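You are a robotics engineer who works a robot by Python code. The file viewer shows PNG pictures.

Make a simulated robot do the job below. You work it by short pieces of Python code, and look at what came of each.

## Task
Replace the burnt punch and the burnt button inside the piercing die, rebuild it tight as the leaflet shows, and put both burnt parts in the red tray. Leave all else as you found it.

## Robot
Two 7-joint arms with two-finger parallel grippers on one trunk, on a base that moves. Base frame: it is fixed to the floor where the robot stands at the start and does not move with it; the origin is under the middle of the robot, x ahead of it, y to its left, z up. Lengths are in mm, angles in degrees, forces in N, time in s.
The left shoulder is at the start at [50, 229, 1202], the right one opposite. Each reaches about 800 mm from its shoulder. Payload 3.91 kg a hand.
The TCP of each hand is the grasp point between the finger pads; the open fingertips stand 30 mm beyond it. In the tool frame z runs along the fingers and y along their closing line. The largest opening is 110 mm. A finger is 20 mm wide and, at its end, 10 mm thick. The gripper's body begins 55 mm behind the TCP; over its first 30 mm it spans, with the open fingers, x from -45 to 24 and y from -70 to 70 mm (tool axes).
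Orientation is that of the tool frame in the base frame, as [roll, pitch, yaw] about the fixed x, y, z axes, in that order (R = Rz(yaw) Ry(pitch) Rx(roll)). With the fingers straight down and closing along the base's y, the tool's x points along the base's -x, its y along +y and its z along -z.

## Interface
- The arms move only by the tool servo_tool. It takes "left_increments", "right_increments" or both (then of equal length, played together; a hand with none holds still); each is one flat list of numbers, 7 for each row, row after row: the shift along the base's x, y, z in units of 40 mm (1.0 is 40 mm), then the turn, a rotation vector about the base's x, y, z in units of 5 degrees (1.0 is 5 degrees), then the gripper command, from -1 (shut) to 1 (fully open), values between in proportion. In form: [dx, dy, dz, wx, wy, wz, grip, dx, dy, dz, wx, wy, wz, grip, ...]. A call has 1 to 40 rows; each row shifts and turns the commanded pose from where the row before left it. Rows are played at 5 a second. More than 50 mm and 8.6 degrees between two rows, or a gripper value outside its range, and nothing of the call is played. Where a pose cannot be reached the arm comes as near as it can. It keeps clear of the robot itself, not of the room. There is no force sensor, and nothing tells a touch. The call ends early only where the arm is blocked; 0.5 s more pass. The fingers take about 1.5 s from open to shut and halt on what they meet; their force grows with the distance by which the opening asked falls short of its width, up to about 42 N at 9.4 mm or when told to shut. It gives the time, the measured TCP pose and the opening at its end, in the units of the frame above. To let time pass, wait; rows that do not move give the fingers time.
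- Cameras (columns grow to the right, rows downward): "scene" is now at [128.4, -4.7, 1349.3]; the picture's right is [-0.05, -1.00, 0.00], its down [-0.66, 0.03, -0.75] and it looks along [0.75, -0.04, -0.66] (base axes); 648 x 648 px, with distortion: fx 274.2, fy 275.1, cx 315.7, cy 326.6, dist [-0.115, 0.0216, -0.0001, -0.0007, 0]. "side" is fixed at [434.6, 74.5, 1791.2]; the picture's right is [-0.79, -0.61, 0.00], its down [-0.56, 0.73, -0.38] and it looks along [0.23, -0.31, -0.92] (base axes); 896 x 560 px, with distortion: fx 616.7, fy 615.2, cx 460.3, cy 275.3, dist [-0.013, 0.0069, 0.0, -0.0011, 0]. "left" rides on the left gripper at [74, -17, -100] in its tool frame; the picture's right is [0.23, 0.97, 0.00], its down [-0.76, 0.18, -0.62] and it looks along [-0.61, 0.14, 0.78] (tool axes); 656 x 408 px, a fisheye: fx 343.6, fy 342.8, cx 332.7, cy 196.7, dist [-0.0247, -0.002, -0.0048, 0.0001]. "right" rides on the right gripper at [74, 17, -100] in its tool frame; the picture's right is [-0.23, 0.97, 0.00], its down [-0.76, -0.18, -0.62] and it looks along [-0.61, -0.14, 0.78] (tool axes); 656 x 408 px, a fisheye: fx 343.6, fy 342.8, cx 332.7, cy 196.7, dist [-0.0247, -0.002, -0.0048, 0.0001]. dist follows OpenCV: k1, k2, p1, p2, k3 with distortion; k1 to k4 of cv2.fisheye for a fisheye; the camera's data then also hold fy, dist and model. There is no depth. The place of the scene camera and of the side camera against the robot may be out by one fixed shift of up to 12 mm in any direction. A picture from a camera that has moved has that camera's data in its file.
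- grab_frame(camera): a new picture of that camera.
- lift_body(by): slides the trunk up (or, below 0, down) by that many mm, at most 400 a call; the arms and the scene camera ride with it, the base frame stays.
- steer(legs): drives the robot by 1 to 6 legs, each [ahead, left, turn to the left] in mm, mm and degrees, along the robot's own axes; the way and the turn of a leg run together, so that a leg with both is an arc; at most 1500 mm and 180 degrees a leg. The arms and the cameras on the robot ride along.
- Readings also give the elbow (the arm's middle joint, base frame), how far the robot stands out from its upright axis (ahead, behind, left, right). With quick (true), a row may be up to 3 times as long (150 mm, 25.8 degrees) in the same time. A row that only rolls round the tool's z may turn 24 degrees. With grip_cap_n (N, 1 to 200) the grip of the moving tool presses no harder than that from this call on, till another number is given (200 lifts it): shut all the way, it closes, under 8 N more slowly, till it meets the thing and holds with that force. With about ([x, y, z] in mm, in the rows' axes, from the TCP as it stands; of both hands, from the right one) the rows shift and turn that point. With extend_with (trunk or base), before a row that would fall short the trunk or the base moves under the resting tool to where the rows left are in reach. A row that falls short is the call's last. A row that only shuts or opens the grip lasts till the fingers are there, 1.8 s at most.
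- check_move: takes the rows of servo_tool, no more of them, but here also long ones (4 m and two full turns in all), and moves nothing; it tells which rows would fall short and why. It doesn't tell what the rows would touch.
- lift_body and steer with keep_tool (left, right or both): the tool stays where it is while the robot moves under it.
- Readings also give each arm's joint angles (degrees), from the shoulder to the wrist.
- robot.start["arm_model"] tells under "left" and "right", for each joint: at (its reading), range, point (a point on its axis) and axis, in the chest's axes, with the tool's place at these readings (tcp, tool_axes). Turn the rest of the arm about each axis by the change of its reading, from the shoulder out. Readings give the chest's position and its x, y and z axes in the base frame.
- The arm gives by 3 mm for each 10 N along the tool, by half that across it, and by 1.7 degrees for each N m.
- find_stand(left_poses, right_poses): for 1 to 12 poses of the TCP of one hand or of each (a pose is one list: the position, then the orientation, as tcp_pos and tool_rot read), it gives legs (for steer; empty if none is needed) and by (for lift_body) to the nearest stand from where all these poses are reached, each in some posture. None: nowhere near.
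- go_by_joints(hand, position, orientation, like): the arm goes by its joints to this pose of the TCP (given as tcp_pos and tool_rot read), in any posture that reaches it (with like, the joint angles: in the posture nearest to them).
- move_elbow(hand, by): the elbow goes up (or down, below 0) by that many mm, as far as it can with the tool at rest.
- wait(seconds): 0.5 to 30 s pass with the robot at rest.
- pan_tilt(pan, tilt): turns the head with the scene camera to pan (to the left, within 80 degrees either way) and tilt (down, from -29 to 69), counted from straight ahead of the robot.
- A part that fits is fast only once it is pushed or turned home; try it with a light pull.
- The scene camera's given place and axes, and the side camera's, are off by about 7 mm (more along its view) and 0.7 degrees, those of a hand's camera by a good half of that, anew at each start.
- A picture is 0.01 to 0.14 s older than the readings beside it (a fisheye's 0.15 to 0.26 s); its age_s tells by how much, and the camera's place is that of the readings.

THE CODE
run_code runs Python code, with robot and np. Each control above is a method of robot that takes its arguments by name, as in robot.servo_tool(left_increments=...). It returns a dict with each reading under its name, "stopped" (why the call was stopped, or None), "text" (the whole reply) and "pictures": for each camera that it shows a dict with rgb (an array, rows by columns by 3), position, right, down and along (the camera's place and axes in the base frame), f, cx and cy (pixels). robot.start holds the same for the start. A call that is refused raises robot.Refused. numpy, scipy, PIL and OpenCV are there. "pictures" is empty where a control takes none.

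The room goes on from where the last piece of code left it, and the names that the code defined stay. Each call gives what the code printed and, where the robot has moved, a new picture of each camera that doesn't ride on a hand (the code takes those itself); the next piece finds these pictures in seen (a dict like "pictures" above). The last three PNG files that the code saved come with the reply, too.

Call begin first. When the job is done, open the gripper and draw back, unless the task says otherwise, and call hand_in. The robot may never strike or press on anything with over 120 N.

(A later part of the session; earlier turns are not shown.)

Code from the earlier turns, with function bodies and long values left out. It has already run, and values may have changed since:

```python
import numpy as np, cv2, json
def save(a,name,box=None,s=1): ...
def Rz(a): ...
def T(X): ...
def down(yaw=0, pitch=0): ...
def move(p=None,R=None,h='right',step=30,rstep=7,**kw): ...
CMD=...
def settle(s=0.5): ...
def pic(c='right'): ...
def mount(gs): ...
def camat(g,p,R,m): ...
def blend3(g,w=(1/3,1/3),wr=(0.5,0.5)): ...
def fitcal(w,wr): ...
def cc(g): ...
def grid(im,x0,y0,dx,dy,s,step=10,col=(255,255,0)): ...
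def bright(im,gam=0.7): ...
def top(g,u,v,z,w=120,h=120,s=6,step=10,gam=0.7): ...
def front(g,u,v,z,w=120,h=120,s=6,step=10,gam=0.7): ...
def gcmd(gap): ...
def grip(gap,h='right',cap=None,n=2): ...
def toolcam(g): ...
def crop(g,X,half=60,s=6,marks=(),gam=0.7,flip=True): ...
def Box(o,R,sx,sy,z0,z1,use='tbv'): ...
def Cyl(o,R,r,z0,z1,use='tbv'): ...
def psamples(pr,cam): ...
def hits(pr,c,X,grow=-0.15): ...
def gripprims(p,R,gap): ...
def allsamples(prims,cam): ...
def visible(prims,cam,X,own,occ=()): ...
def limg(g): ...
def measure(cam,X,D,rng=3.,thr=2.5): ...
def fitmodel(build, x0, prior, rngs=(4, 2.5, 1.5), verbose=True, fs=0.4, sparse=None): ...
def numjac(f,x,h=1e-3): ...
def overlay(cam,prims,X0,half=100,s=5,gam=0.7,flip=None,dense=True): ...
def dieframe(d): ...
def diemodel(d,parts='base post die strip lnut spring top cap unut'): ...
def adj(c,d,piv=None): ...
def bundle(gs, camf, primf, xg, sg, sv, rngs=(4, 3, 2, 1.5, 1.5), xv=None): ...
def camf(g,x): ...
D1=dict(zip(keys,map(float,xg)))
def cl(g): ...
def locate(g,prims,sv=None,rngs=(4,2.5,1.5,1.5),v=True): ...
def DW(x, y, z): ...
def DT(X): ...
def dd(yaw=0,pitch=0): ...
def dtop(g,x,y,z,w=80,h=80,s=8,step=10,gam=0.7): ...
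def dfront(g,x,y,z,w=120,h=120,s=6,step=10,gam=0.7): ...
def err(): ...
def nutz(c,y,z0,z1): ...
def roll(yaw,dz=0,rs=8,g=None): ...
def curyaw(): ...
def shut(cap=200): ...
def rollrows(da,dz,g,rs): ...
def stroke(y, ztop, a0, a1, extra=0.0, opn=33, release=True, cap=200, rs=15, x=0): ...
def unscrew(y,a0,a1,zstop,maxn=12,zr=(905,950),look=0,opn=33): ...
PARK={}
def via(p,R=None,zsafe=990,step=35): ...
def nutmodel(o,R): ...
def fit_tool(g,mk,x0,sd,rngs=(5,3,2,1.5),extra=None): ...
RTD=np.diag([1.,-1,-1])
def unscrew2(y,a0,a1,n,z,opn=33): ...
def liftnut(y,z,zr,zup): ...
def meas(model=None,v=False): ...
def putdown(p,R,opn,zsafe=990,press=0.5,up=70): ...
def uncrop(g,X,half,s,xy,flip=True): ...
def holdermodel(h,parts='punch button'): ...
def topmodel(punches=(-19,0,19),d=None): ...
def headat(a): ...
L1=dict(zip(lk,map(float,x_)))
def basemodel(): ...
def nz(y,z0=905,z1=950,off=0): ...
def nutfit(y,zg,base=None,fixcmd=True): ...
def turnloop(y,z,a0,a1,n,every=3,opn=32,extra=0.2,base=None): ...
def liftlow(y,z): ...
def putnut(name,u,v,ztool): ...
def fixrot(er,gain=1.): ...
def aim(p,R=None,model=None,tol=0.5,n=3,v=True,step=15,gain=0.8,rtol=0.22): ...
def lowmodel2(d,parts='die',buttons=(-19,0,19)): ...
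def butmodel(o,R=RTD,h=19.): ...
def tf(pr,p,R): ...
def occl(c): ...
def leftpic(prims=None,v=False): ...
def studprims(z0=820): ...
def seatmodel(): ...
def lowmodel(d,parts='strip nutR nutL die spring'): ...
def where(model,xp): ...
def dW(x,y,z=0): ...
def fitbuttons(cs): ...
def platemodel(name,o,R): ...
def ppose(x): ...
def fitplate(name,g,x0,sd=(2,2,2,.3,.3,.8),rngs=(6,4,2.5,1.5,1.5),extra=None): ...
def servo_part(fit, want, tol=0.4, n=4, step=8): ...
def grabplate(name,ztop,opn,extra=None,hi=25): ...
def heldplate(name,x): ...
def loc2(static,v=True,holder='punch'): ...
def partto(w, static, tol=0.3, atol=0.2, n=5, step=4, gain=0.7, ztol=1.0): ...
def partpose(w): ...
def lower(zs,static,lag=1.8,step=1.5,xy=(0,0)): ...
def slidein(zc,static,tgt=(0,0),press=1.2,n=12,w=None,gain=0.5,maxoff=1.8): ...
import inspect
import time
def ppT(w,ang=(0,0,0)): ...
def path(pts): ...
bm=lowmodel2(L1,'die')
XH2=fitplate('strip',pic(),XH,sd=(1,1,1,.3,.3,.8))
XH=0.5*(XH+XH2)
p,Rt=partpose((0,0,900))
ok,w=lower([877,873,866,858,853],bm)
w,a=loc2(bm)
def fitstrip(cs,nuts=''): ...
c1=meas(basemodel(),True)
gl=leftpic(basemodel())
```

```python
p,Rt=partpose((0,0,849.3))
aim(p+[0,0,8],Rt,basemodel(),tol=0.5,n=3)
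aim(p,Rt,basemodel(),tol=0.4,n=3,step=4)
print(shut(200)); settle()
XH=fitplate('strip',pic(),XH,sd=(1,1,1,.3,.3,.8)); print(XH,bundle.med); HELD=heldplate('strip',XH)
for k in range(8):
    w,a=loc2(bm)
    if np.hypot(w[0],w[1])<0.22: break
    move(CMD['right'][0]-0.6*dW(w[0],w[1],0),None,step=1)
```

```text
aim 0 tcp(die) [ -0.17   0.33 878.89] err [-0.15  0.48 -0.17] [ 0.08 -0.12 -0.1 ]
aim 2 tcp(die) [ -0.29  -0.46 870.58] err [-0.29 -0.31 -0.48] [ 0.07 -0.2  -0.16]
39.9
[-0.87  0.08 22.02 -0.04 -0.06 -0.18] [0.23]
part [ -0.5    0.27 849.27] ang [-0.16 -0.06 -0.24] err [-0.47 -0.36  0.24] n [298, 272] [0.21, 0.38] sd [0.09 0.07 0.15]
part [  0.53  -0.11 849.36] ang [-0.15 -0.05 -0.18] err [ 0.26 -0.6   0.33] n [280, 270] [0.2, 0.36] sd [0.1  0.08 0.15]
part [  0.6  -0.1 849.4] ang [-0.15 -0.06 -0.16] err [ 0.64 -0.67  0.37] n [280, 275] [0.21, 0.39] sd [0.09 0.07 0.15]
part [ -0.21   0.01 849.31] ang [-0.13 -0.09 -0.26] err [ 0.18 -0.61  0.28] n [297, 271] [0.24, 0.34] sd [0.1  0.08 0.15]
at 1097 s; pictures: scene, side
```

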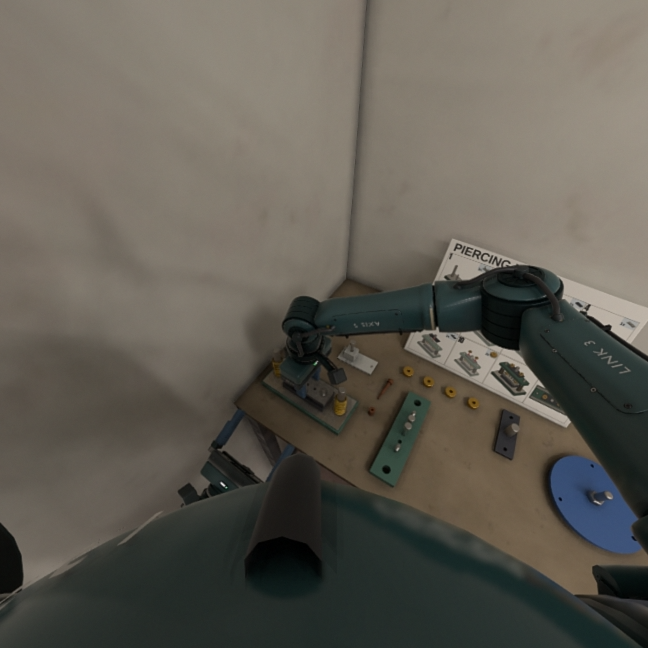

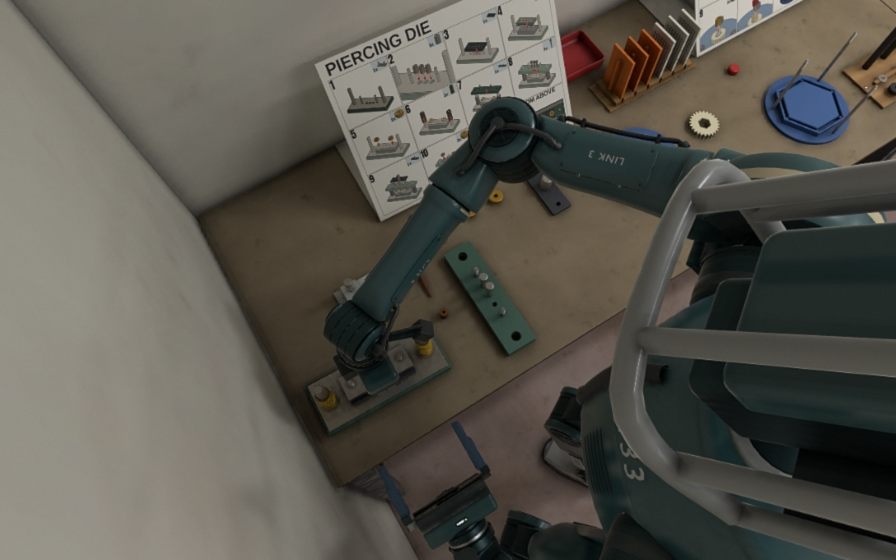

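```python
grip(52); HELD=[]
move(CMD['right'][0]+[0,0,35],None,step=12); settle()
c1=meas(basemodel(),True); gl=leftpic(basemodel())
print(fitstrip([c1,gl]),bundle.med,bundle.sd[:4])
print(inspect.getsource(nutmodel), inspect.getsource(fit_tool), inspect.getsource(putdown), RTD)
via(PARK['nutLL']+[0,0,20.3+35],down(0),zsafe=975); grip(40); settle()
c=meas(None,True)
x,cc=fit_tool(pic(),lambda x:nutmodel(x,RTD),[0,0,55.3],[3,3,2]); print(x,bundle.med)
save(overlay(cc,nutmodel(x,RTD),x,100,5),'a.png')
```

```text
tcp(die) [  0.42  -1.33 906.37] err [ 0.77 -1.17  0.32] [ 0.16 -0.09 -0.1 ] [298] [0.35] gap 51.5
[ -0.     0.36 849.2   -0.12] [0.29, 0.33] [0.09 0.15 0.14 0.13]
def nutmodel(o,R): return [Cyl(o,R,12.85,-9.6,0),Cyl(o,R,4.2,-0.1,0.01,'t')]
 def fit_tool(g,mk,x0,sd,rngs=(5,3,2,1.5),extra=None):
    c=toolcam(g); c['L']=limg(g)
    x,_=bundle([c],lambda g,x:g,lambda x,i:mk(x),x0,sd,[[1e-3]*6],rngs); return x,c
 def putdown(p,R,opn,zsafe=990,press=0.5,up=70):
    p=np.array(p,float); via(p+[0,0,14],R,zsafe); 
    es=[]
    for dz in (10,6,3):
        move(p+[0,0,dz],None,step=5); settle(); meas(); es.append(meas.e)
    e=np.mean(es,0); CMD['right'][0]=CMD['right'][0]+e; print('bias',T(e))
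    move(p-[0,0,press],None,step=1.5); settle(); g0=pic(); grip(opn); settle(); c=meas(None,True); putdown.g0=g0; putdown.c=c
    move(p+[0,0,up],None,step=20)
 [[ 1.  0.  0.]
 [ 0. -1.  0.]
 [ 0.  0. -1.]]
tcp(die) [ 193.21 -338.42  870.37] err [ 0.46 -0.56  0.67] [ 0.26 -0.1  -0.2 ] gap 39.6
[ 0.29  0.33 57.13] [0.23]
at 1106 s; pictures: scene, side, a.png
```

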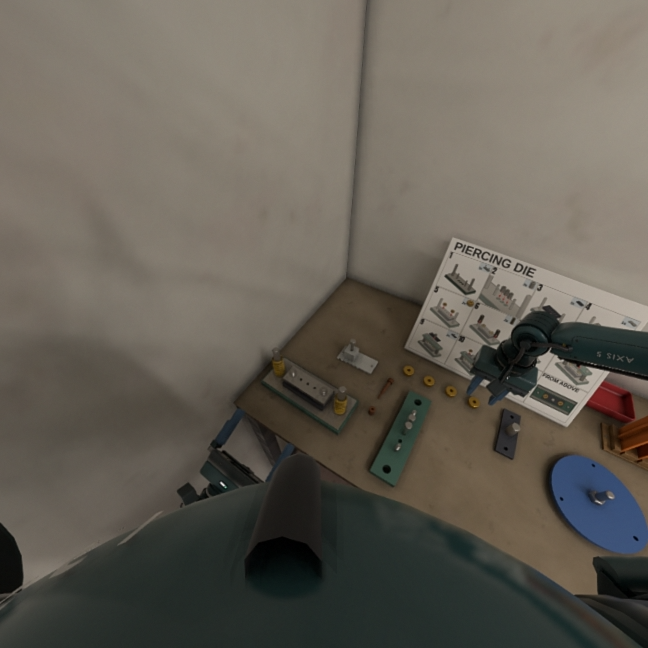

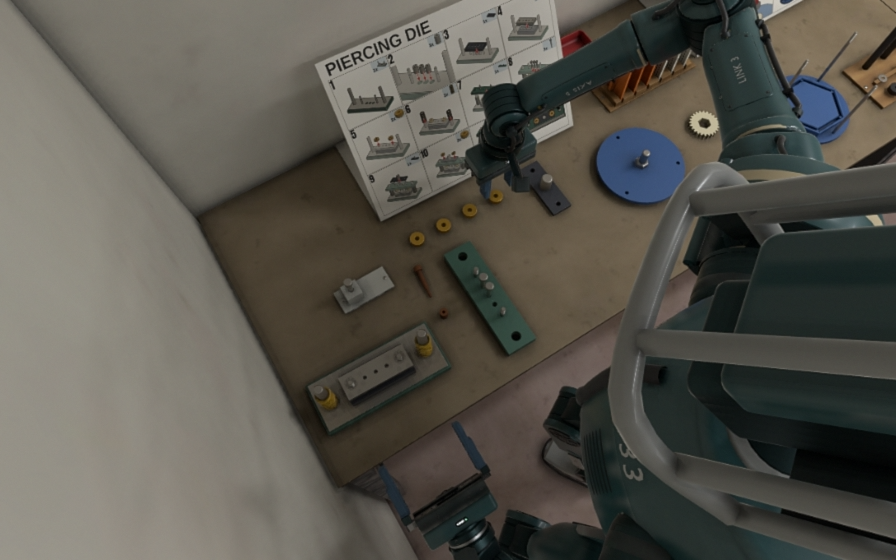

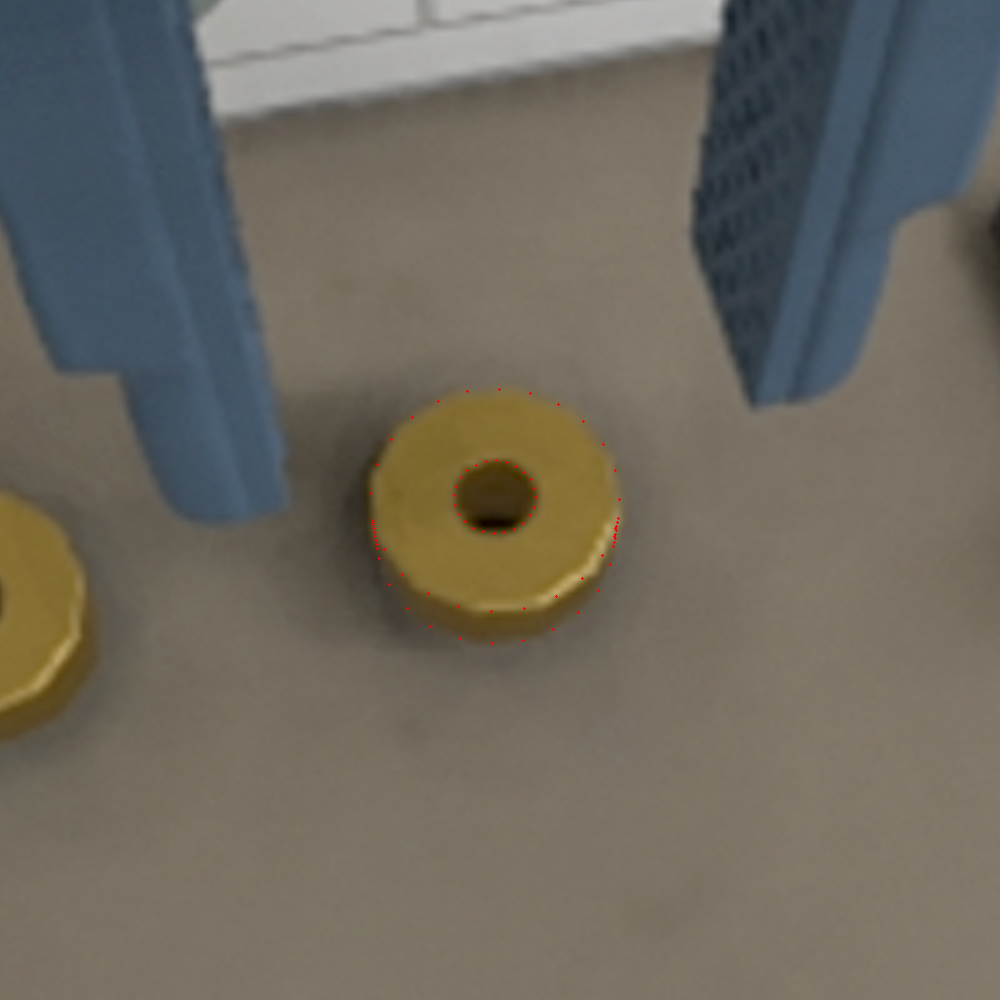

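```python
def fitnut(z,sd=(2,2,2)):
    x,cc=fit_tool(pic(),lambda x:nutmodel(x,RTD),[0,0,z],list(sd)); fitnut.c=cc; return np.r_[x,0,0,0]
def picknut(name,go=True):
    global XH,HELD
    p=PARK[name]
    if go:
        grip(40); via(p+[0,0,55],down(0),zsafe=975)
    move(p+[0,0,38],down(0),step=12); settle(); meas()
    if np.abs(meas.er).max()>0.25: fixrot(meas.er,.7)
    x=servo_part(lambda:fitnut(38),np.array([0,0,38.]),tol=.8,n=3)
    move(CMD['right'][0]-[0,0,x[2]-21.3],None,step=5)
    x=servo_part(lambda:fitnut(21),np.array([0,0,20.5]),tol=.5,n=4,step=2)
    print('gap',shut(200))
    move(CMD['right'][0]+[0,0,8],None,step=4); move(CMD['right'][0]+[0,0,50],None,step=20); settle()
    XH=fitnut(20.5); o,R=ppose(XH); HELD=[Cyl(o,R,12.85,-9.6,0)]; print('in hand',XH,bundle.med)
def nutpose(y,z,yaw,x=0):
    Rt=dd(yaw); return DW(x,y,z)-Rt@XH[:3],Rt
def nutloc(static,v=True):
    w,a=loc2(static,v=False,holder=HOLD); 
    if v: print('nut',w,'err',T(loc2.e),T(loc2.er),'n',bundle.n,bundle.med)
    return w
def nutto(y,z,yaw,static,tol=0.3,n=5,step=6,gain=0.7):
    p,Rt=nutpose(y,z,yaw)
    for k in range(n):
        move(p,Rt,step=step); w=nutloc(static); d=w-[0,y,z]
        if (np.abs(d[:2]).max()<tol and abs(d[2])<1 and np.abs(loc2.er).max()<.35) or k==n-1: break
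        CMD['right'][0]=CMD['right'][0]+gain*loc2.e
        if np.abs(loc2.er).max()>=.25: fixrot(loc2.er,0.6)
    return w
HOLD='punch'
picknut('nutLL',go=False)
bm=basemodel()
p,Rt=nutpose(42,940,92); via(p,Rt,zsafe=975)
p,Rt=nutpose(42,900,92); move(p,Rt,step=15)
w=nutto(42,883,92,bm)
save(overlay(loc2.l,loc2.pl,DW(0,42,865),80,6),'a.png'); save(overlay(loc2.c,bm,DW(0,42,865),120,4),'b.png')
```

```text
part in tool [-0.18  0.45 40.78  0.    0.    0.  ] [0.2]
  part in tool [-0.2   0.62 38.42  0.    0.    0.  ] [0.22]
  part in tool [-0.53 -0.14 20.35  0.    0.    0.  ] [0.26]
  part in tool [ 0.1   0.72 20.51  0.    0.    0.  ] [0.29]
  part in tool [ 0.77  0.09 20.74  0.    0.    0.  ] [0.24]
  part in tool [-0.5  -0.11 20.36  0.    0.    0.  ] [0.23]
gap 24.4
in hand [-0.88 -0.22 21.    0.    0.    0.  ] [0.17]
nut [  0.13  39.39 882.93] err [ 0.03 -2.6  -0.07] [-0.04 -0.07 -0.18] n [325, 340] [0.2, 0.37]
nut [  0.44  42.01 882.93] err [ 0.43  0.01 -0.07] [-0.03 -0.02 -0.11] n [318, 331] [0.19, 0.35]
nut [  0.56  41.96 882.97] err [ 0.53 -0.05 -0.03] [-0.01 -0.06 -0.14] n [319, 338] [0.22, 0.37]
nut [  0.54  41.97 882.99] err [ 0.52 -0.04 -0.01] [-0.01 -0.05 -0.14] n [316, 339] [0.19, 0.34]
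nut [ -0.9   42.1  882.77] err [-0.92  0.12 -0.23] [ 0.01 -0.06 -0.08] n [319, 336] [0.21, 0.38]
at 1127 s; pictures: scene, side, a.png, b.png
```

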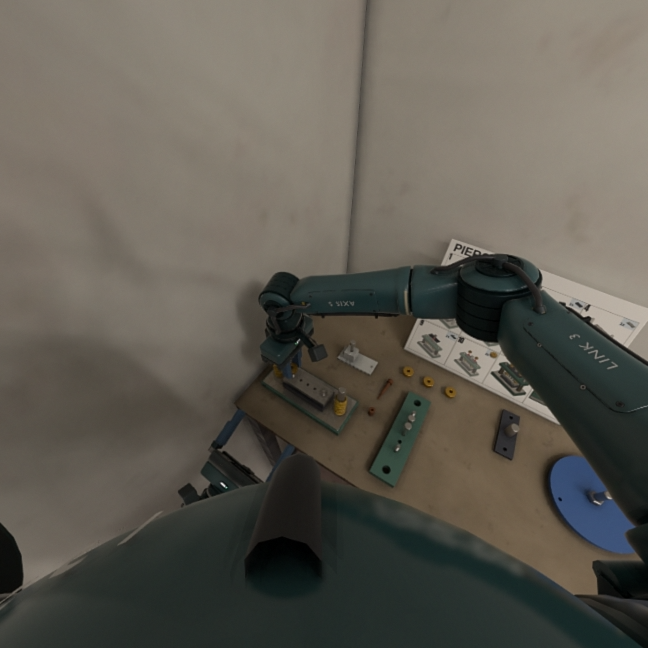

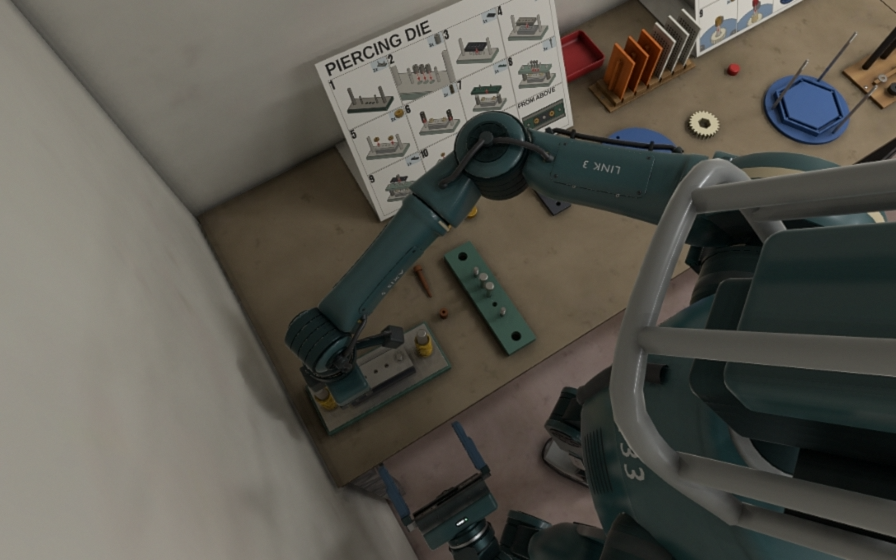

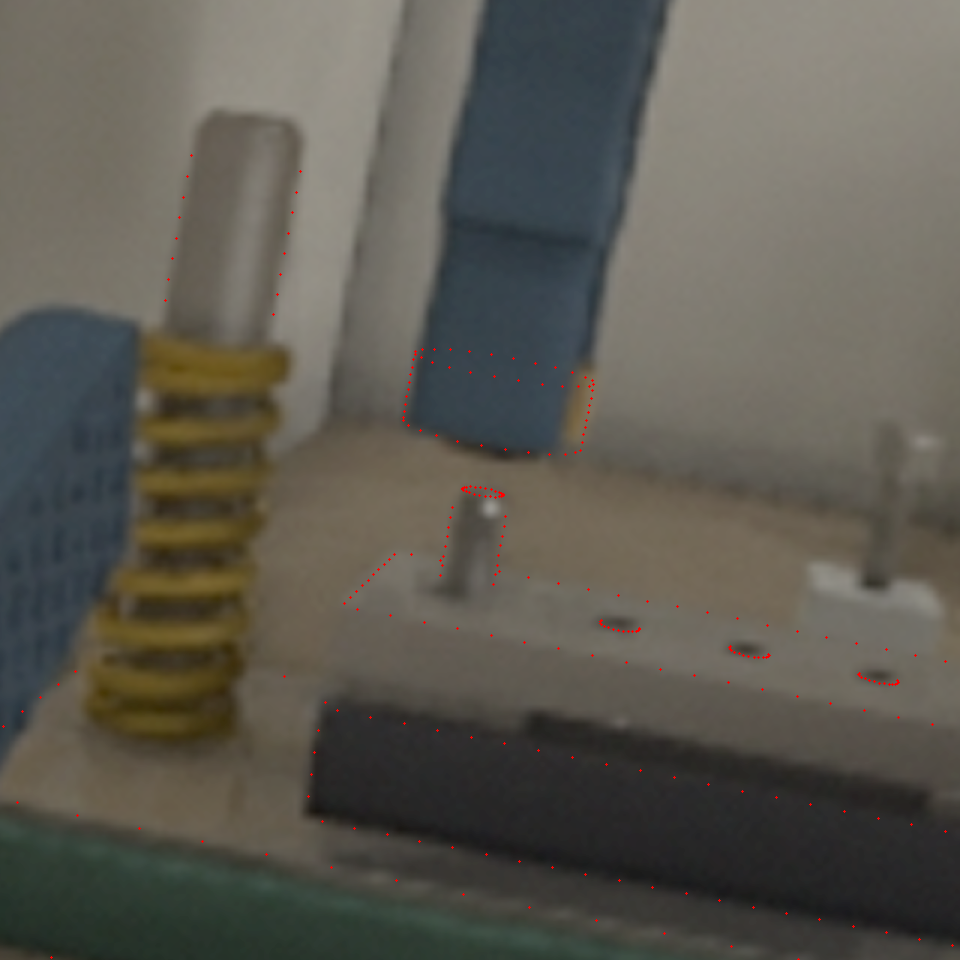

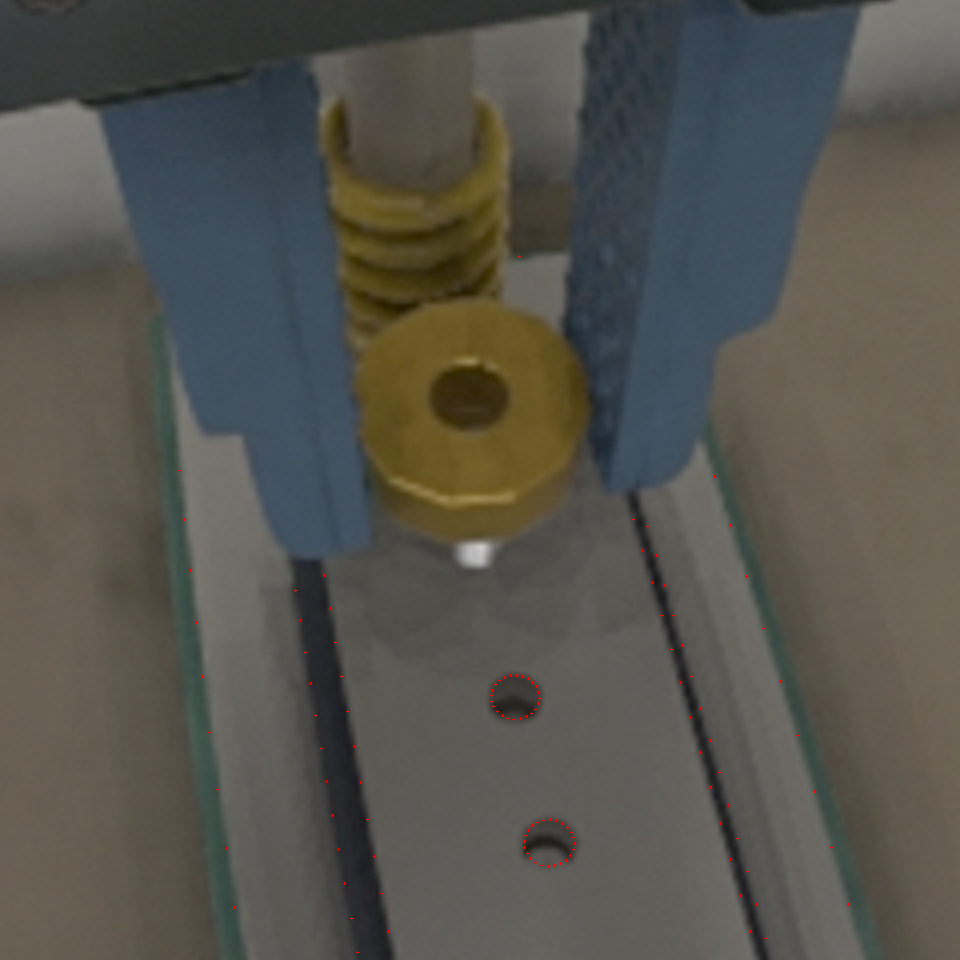

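```python
def nutlower(y,zs,yaw,static,lag=1.6):
    for z in zs:
        p,Rt=nutpose(y,z,yaw); move(p,None,step=1.5); w=nutloc(static)
        if w[2]-z>lag: print('held up',w[2],z); return False,w
    return True,w
CMD['right'][0]=CMD['right'][0]+0.5*loc2.e
ok,w=nutlower(42,[880.5,877,874,870.5,868,866.5],92,bm)
print(fitnut(21))
save(overlay(loc2.l,loc2.pl,DW(0,42,860),80,6),'a.png')
```

```text
nut [ -0.73  42.3  880.33] err [-0.75  0.32 -0.17] [-0.01 -0.08 -0.16] n [319, 330] [0.2, 0.37]
nut [ -0.74  42.23 877.66] err [-0.75  0.26  0.66] [-0.02 -0.03 -0.13] n [317, 306] [0.22, 0.34]
nut [ -0.37  41.85 874.99] err [-0.45 -0.18  0.99] [ 0.09 -0.19 -0.1 ] n [320, 295] [0.22, 0.31]
nut [ -0.28  42.1  872.04] err [-0.34  0.08  1.54] [ 0.08 -0.16 -0.19] n [321, 296] [0.21, 0.28]
nut [ -0.28  42.01 869.37] err [-0.33 -0.01  1.37] [ 0.09 -0.14 -0.17] n [323, 286] [0.25, 0.3]
nut [  0.47  42.35 866.27] err [ 0.44  0.3  -0.24] [ 0.11 -0.1  -0.23] n [323, 279] [0.26, 0.3]
[-0.21  0.02 20.02  0.    0.    0.  ]
at 1134 s; pictures: scene, side, a.png
```

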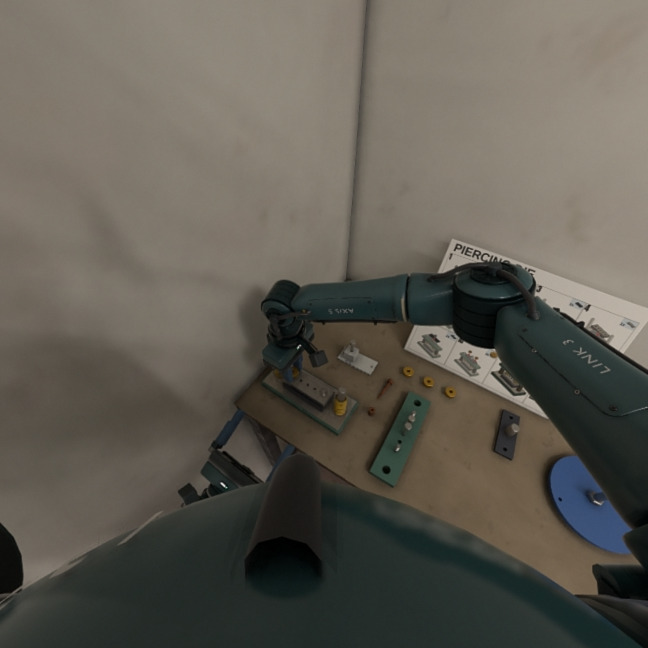

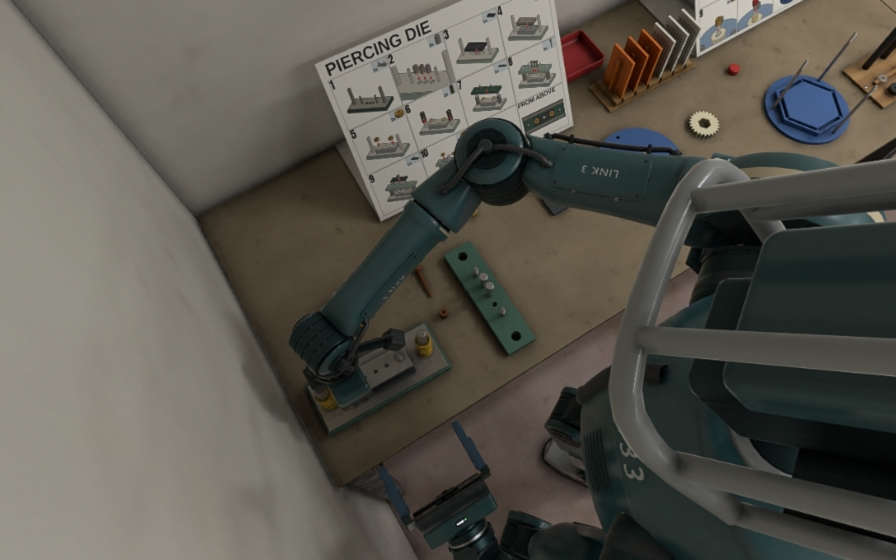

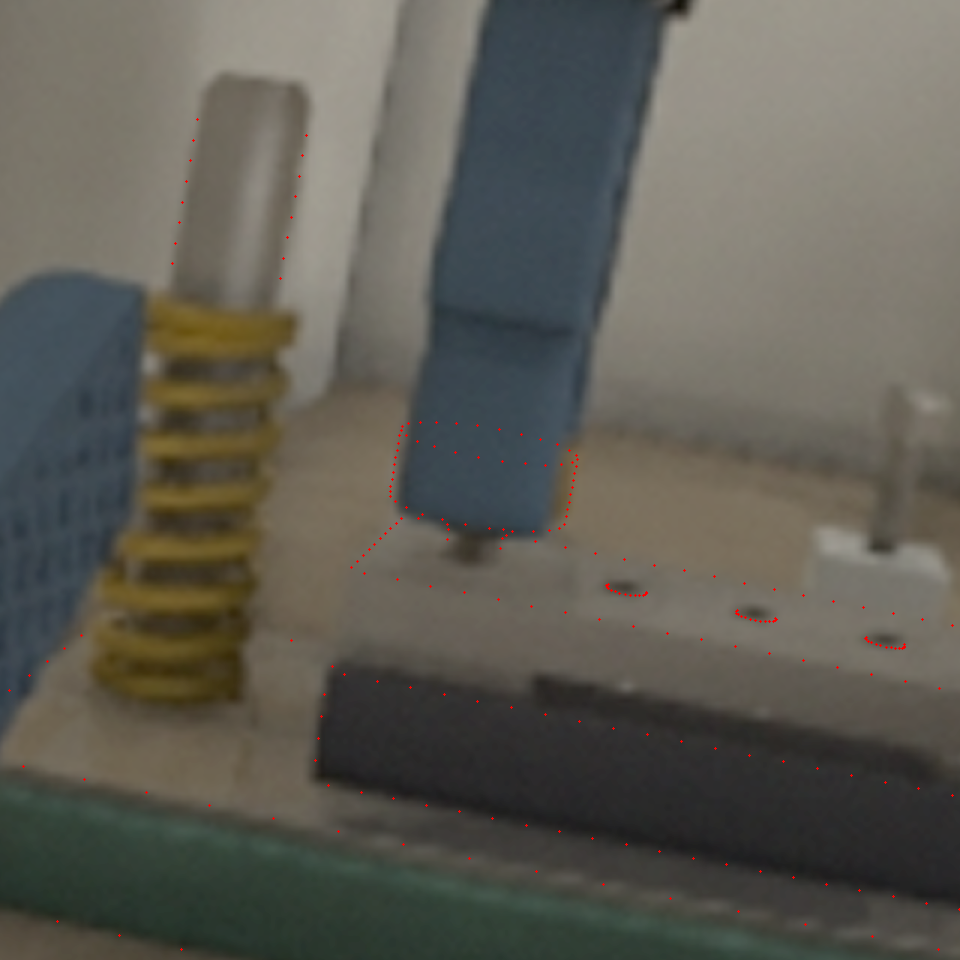

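```python
t_=time.time()
roll(30,dz=-0.6,rs=10); print(err()); grip(32); HELD=[]
LSTATE='die strip nutLx'
roll(92,rs=22); z=nutfit(42,867.5); print(z,T(nutfit.e))
z=turnloop(42,z,92,28,6,every=2,opn=32,extra=-0.5)
save(overlay(nutfit.c,nutfit.m,DW(0,42,865),100,5),'a.png')
```

```text
('e', array([-0.  ,  0.77,  0.1 ]), array([-0.04, -0.14,  0.11]), 'gap', 24.4)
866.969801855232 [-0.99 -0.21  0.24]
1 exp 866.53 seen 866.18 aim err [-0.19  0.31  0.08] gap 24.6 rot -0.2 28
3 exp 865.91 seen 865.44 aim err [ 1.03 -0.38  0.82] gap 24.8 rot -0.3 42
5 exp 865.23 seen 865.4 aim err [-1.14  0.12  1.1 ] gap 24.0 rot -0.3 58
at 1162 s; pictures: scene, side, a.png
```

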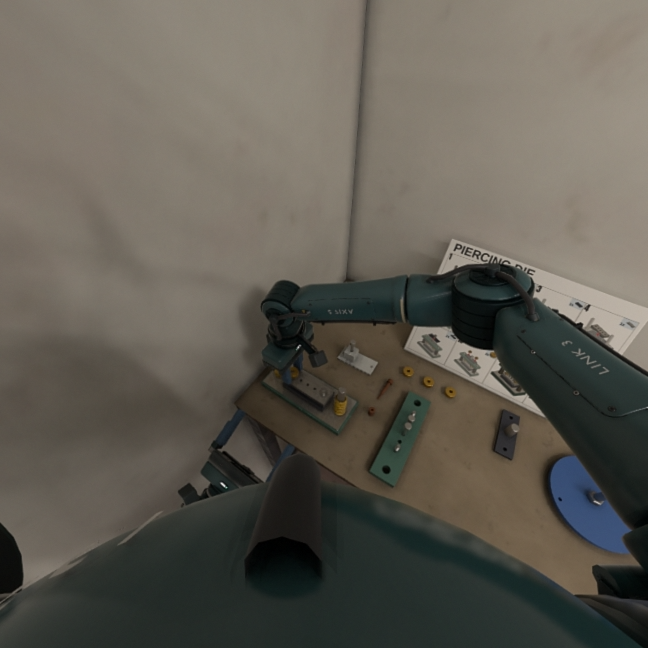

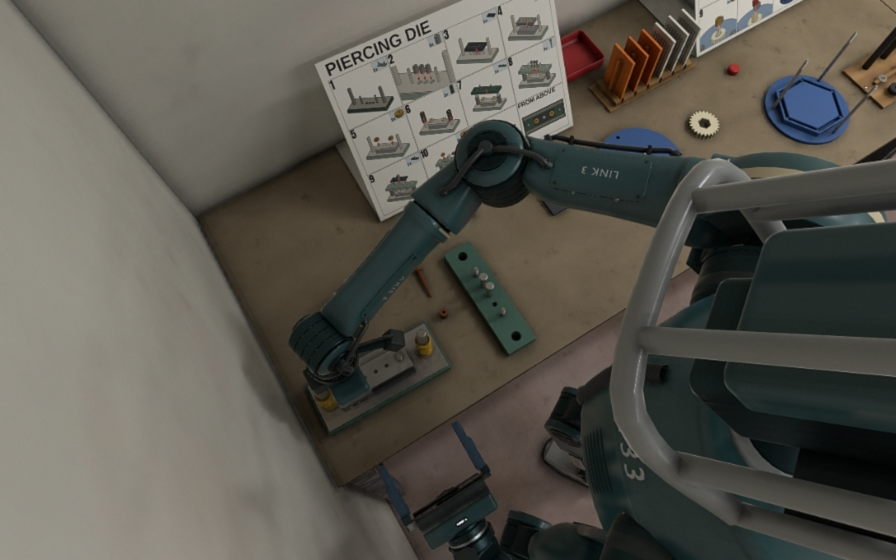

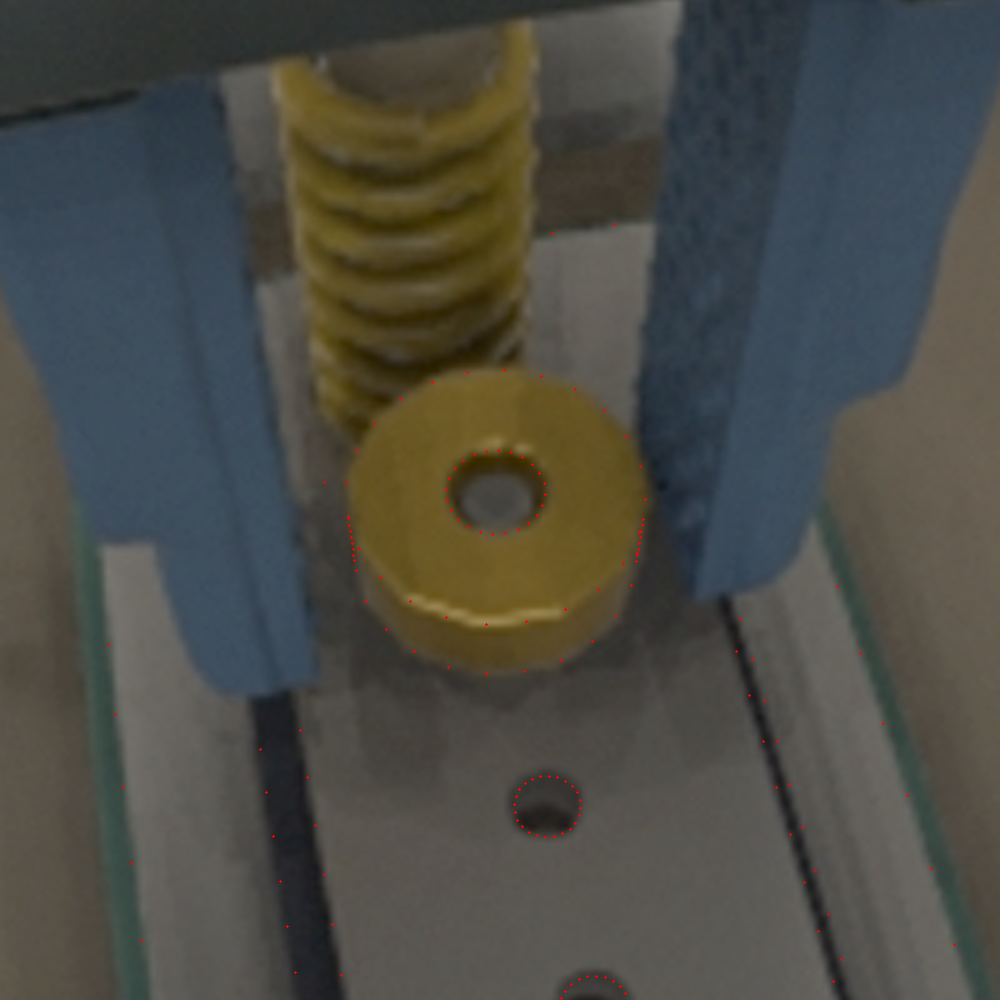

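```python
t_=time.time()
z=turnloop(42,z,92,28,6,every=3,opn=32,extra=-0.1)
zL=z
move(DW(0,42,z+50),None,step=10); move(DW(0,0,915),dd(90),step=15); grip(52); settle()
def withnut(P,y,z):
    o,R=dieframe(D1); return P+[Cyl(o+R@[0,y,0],R,12.75,z-9.6,z)]
bm=withnut(basemodel(),42,zL)
c1=meas(bm,True); gl=leftpic(bm)
def fitstrip(cs,nuts=()):
    o,R=dieframe(L1); base=lowmodel(L1,'die '+' '.join(('nutLx' if y>0 else 'nutRx') for y,z in nuts))
    for y,z in nuts: base=withnut(base,y,z)
    def mk(x):
        Rs=R@Rz(x[3]); oo=o+R@[x[0],x[1],x[2]]
        return base+[Box(oo,Rs,40,112,-13,0,'t')]+[Cyl(oo+Rs@[0,y,0],Rs,3.05,0,.02,'t') for y in(-19,0,19)]
    x,xv=bundle(cs,lambda g,x:g,lambda x,i:mk(x),[0,0,849.1,0],[1,1,1,.8],[[.7,.7,.7,.1,.1,.1]]*len(cs),(3,2,1.5,1.5)); fitstrip.c=[adj(c,v) for c,v in zip(cs,xv)]; fitstrip.m=mk(x); return x
print(fitstrip([c1,gl],[(42,zL)]),bundle.med,bundle.sd[:4])
save(overlay(fitstrip.c[0],fitstrip.m,DW(0,0,846),130,5),'a.png');save(overlay(fitstrip.c[1],fitstrip.m,DW(0,0,850),110,5),'b.png')
```

```text
2 exp 864.65 seen 864.77 aim err [ 0.56 -0.07  0.24] gap 24.9 rot -0.3 25
5 exp 864.04 seen 864.2 aim err [ 0.14 -0.42 -1.03] gap 24.3 rot -0.4 50
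tcp(die) [ -0.6    0.75 913.63] err [-0.58  0.76 -1.37] [-0.04 -0.24 -0.25] [314] [0.33] gap 52.6
[ -0.03   0.17 849.06  -0.02] [0.31, 0.34] [0.09 0.13 0.14 0.13]
at 1189 s; pictures: scene, side, a.png, b.png
```

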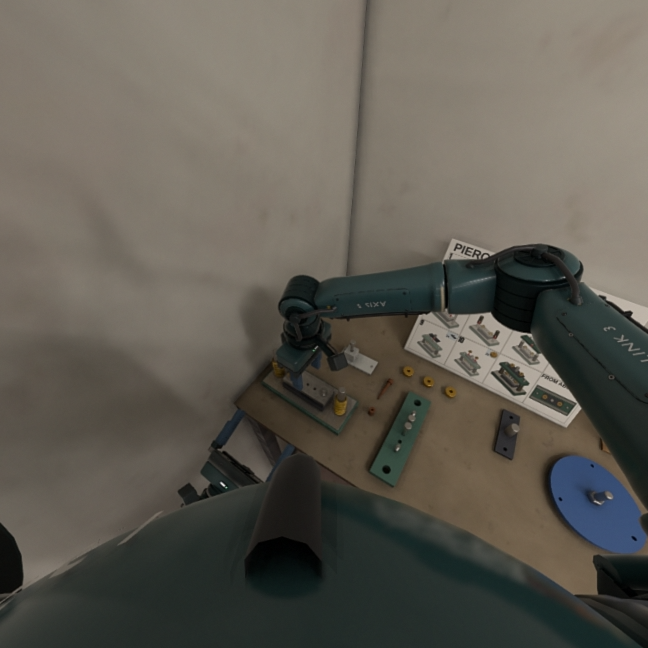

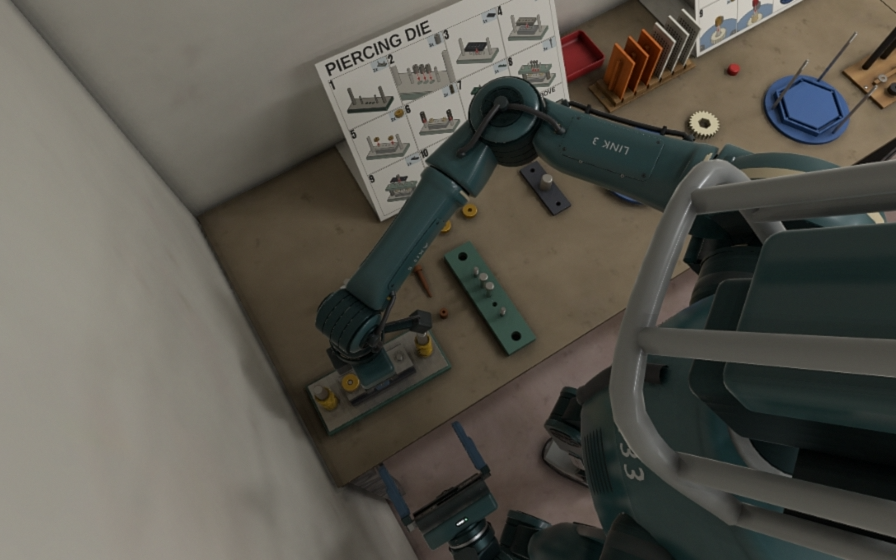

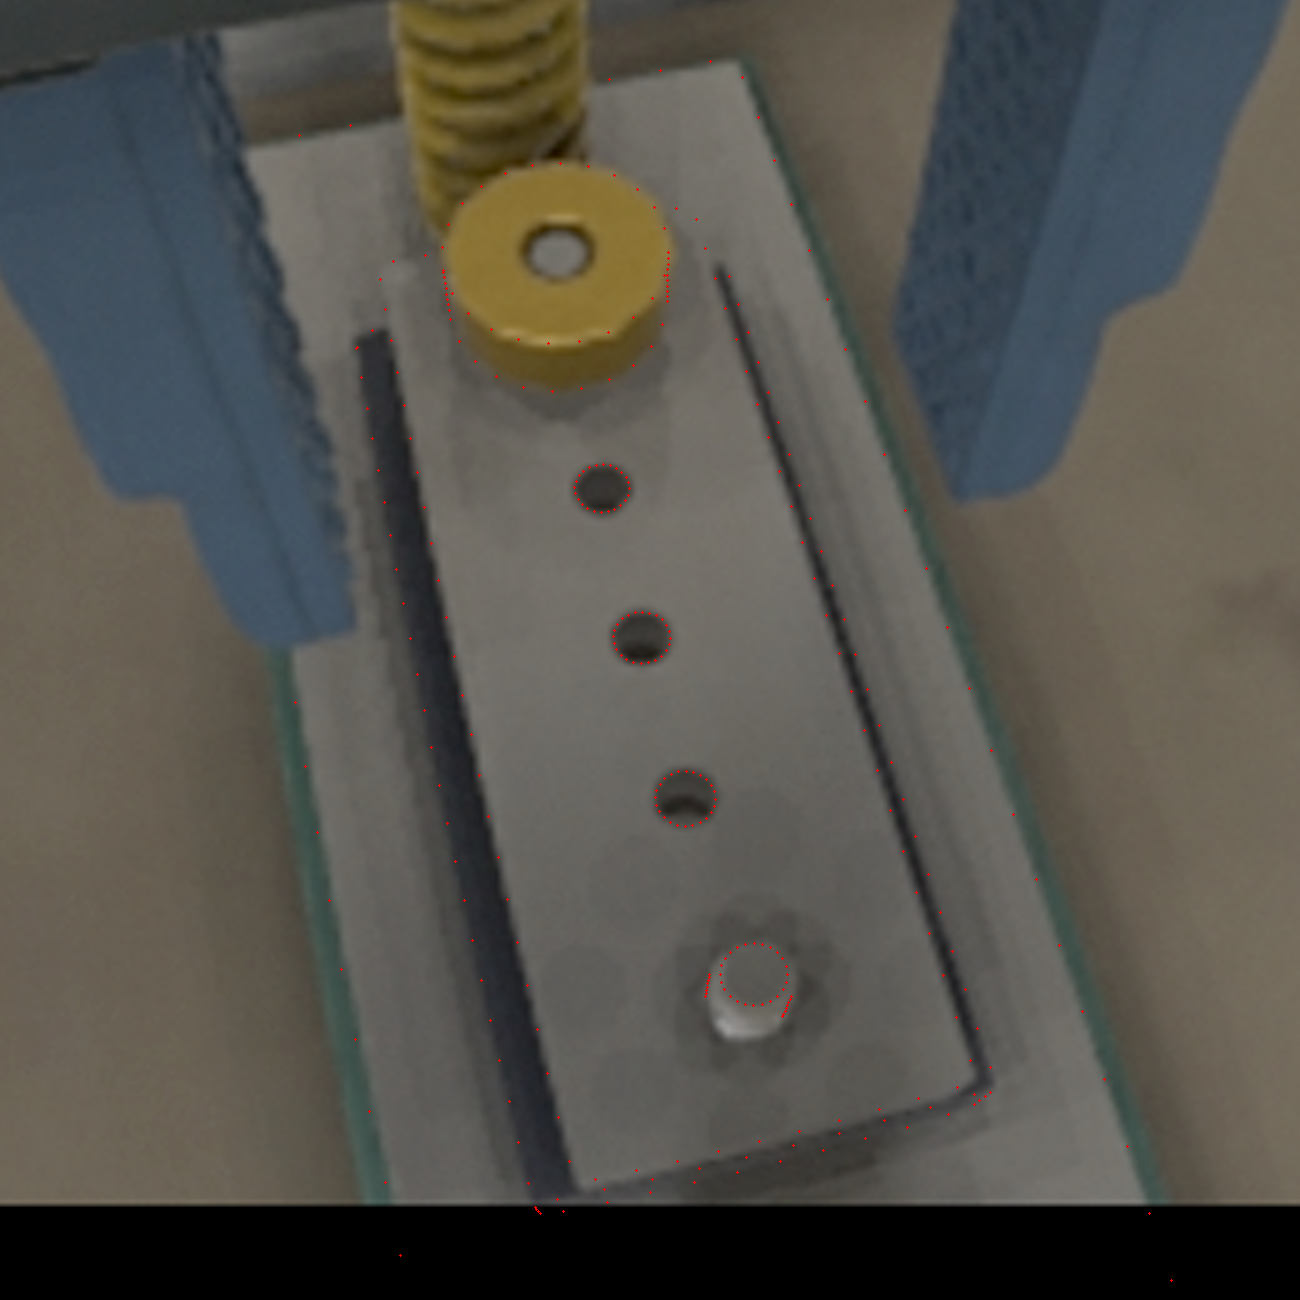

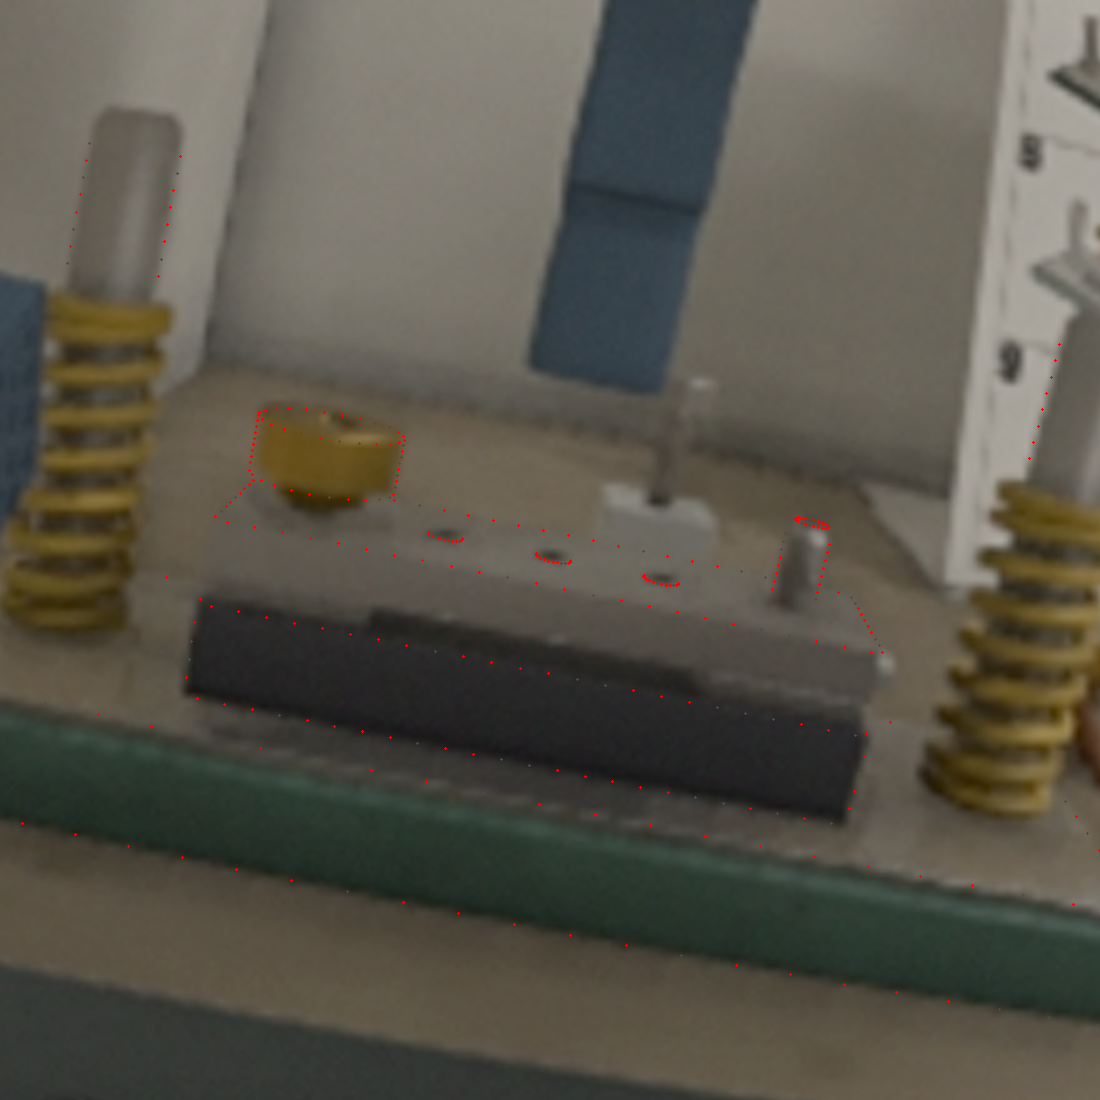

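```python
t_=time.time()
picknut('nutLR')
bm=withnut(basemodel(),42,zL)
p,Rt=nutpose(-42,940,98); via(p,Rt,zsafe=975)
p,Rt=nutpose(-42,900,98); move(p,Rt,step=15)
w=nutto(-42,883,98,bm,tol=0.45,gain=0.6)
if np.abs(w[:2]-[0,-42]).max()>0.45: CMD['right'][0]=CMD['right'][0]+0.5*loc2.e
ok,w=nutlower(-42,[880.5,877,873,869.5,867],98,bm,lag=2.0)
print(fitnut(21),time.time()-t_)
save(overlay(loc2.l,loc2.pl,DW(0,-42,860),80,6),'a.png')
```

```text
part in tool [-0.35  1.2  39.77  0.    0.    0.  ] [0.28]
  part in tool [-0.36 -0.15 37.96  0.    0.    0.  ] [0.26]
  part in tool [ 0.05 -0.27 20.95  0.    0.    0.  ] [0.35]
gap 24.0
in hand [-0.49 -0.24 22.37  0.    0.    0.  ] [0.27]
nut [ -0.11 -41.26 882.42] err [-0.12  0.64 -0.59] [ 0.27 -0.06 -0.3 ] n [313, 329] [0.24, 0.39]
nut [  0.3  -41.88 882.92] err [ 0.41  0.08 -0.08] [0.07 0.28 0.17] n [307, 326] [0.22, 0.42]
nut [ -0.2  -41.77 879.83] err [-0.05  0.22 -0.67] [0.06 0.35 0.2 ] n [308, 328] [0.23, 0.43]
nut [ -1.08 -41.16 876.8 ] err [-0.94  0.85 -0.2 ] [0.03 0.31 0.14] n [308, 315] [0.2, 0.38]
nut [ -0.5  -41.21 872.62] err [-0.39  0.77 -0.38] [0.06 0.23 0.16] n [308, 310] [0.23, 0.4]
nut [ -0.44 -41.2  869.42] err [-0.29  0.79 -0.08] [0.05 0.31 0.2 ] n [294, 299] [0.22, 0.37]
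nut [  0.19 -41.66 867.19] err [0.31 0.29 0.19] [0.12 0.3  0.19] n [288, 297] [0.22, 0.35]
[-0.02 -0.09 21.53  0.    0.    0.  ] 82.95917057991028
at 1219 s; pictures: scene, side, a.png
```

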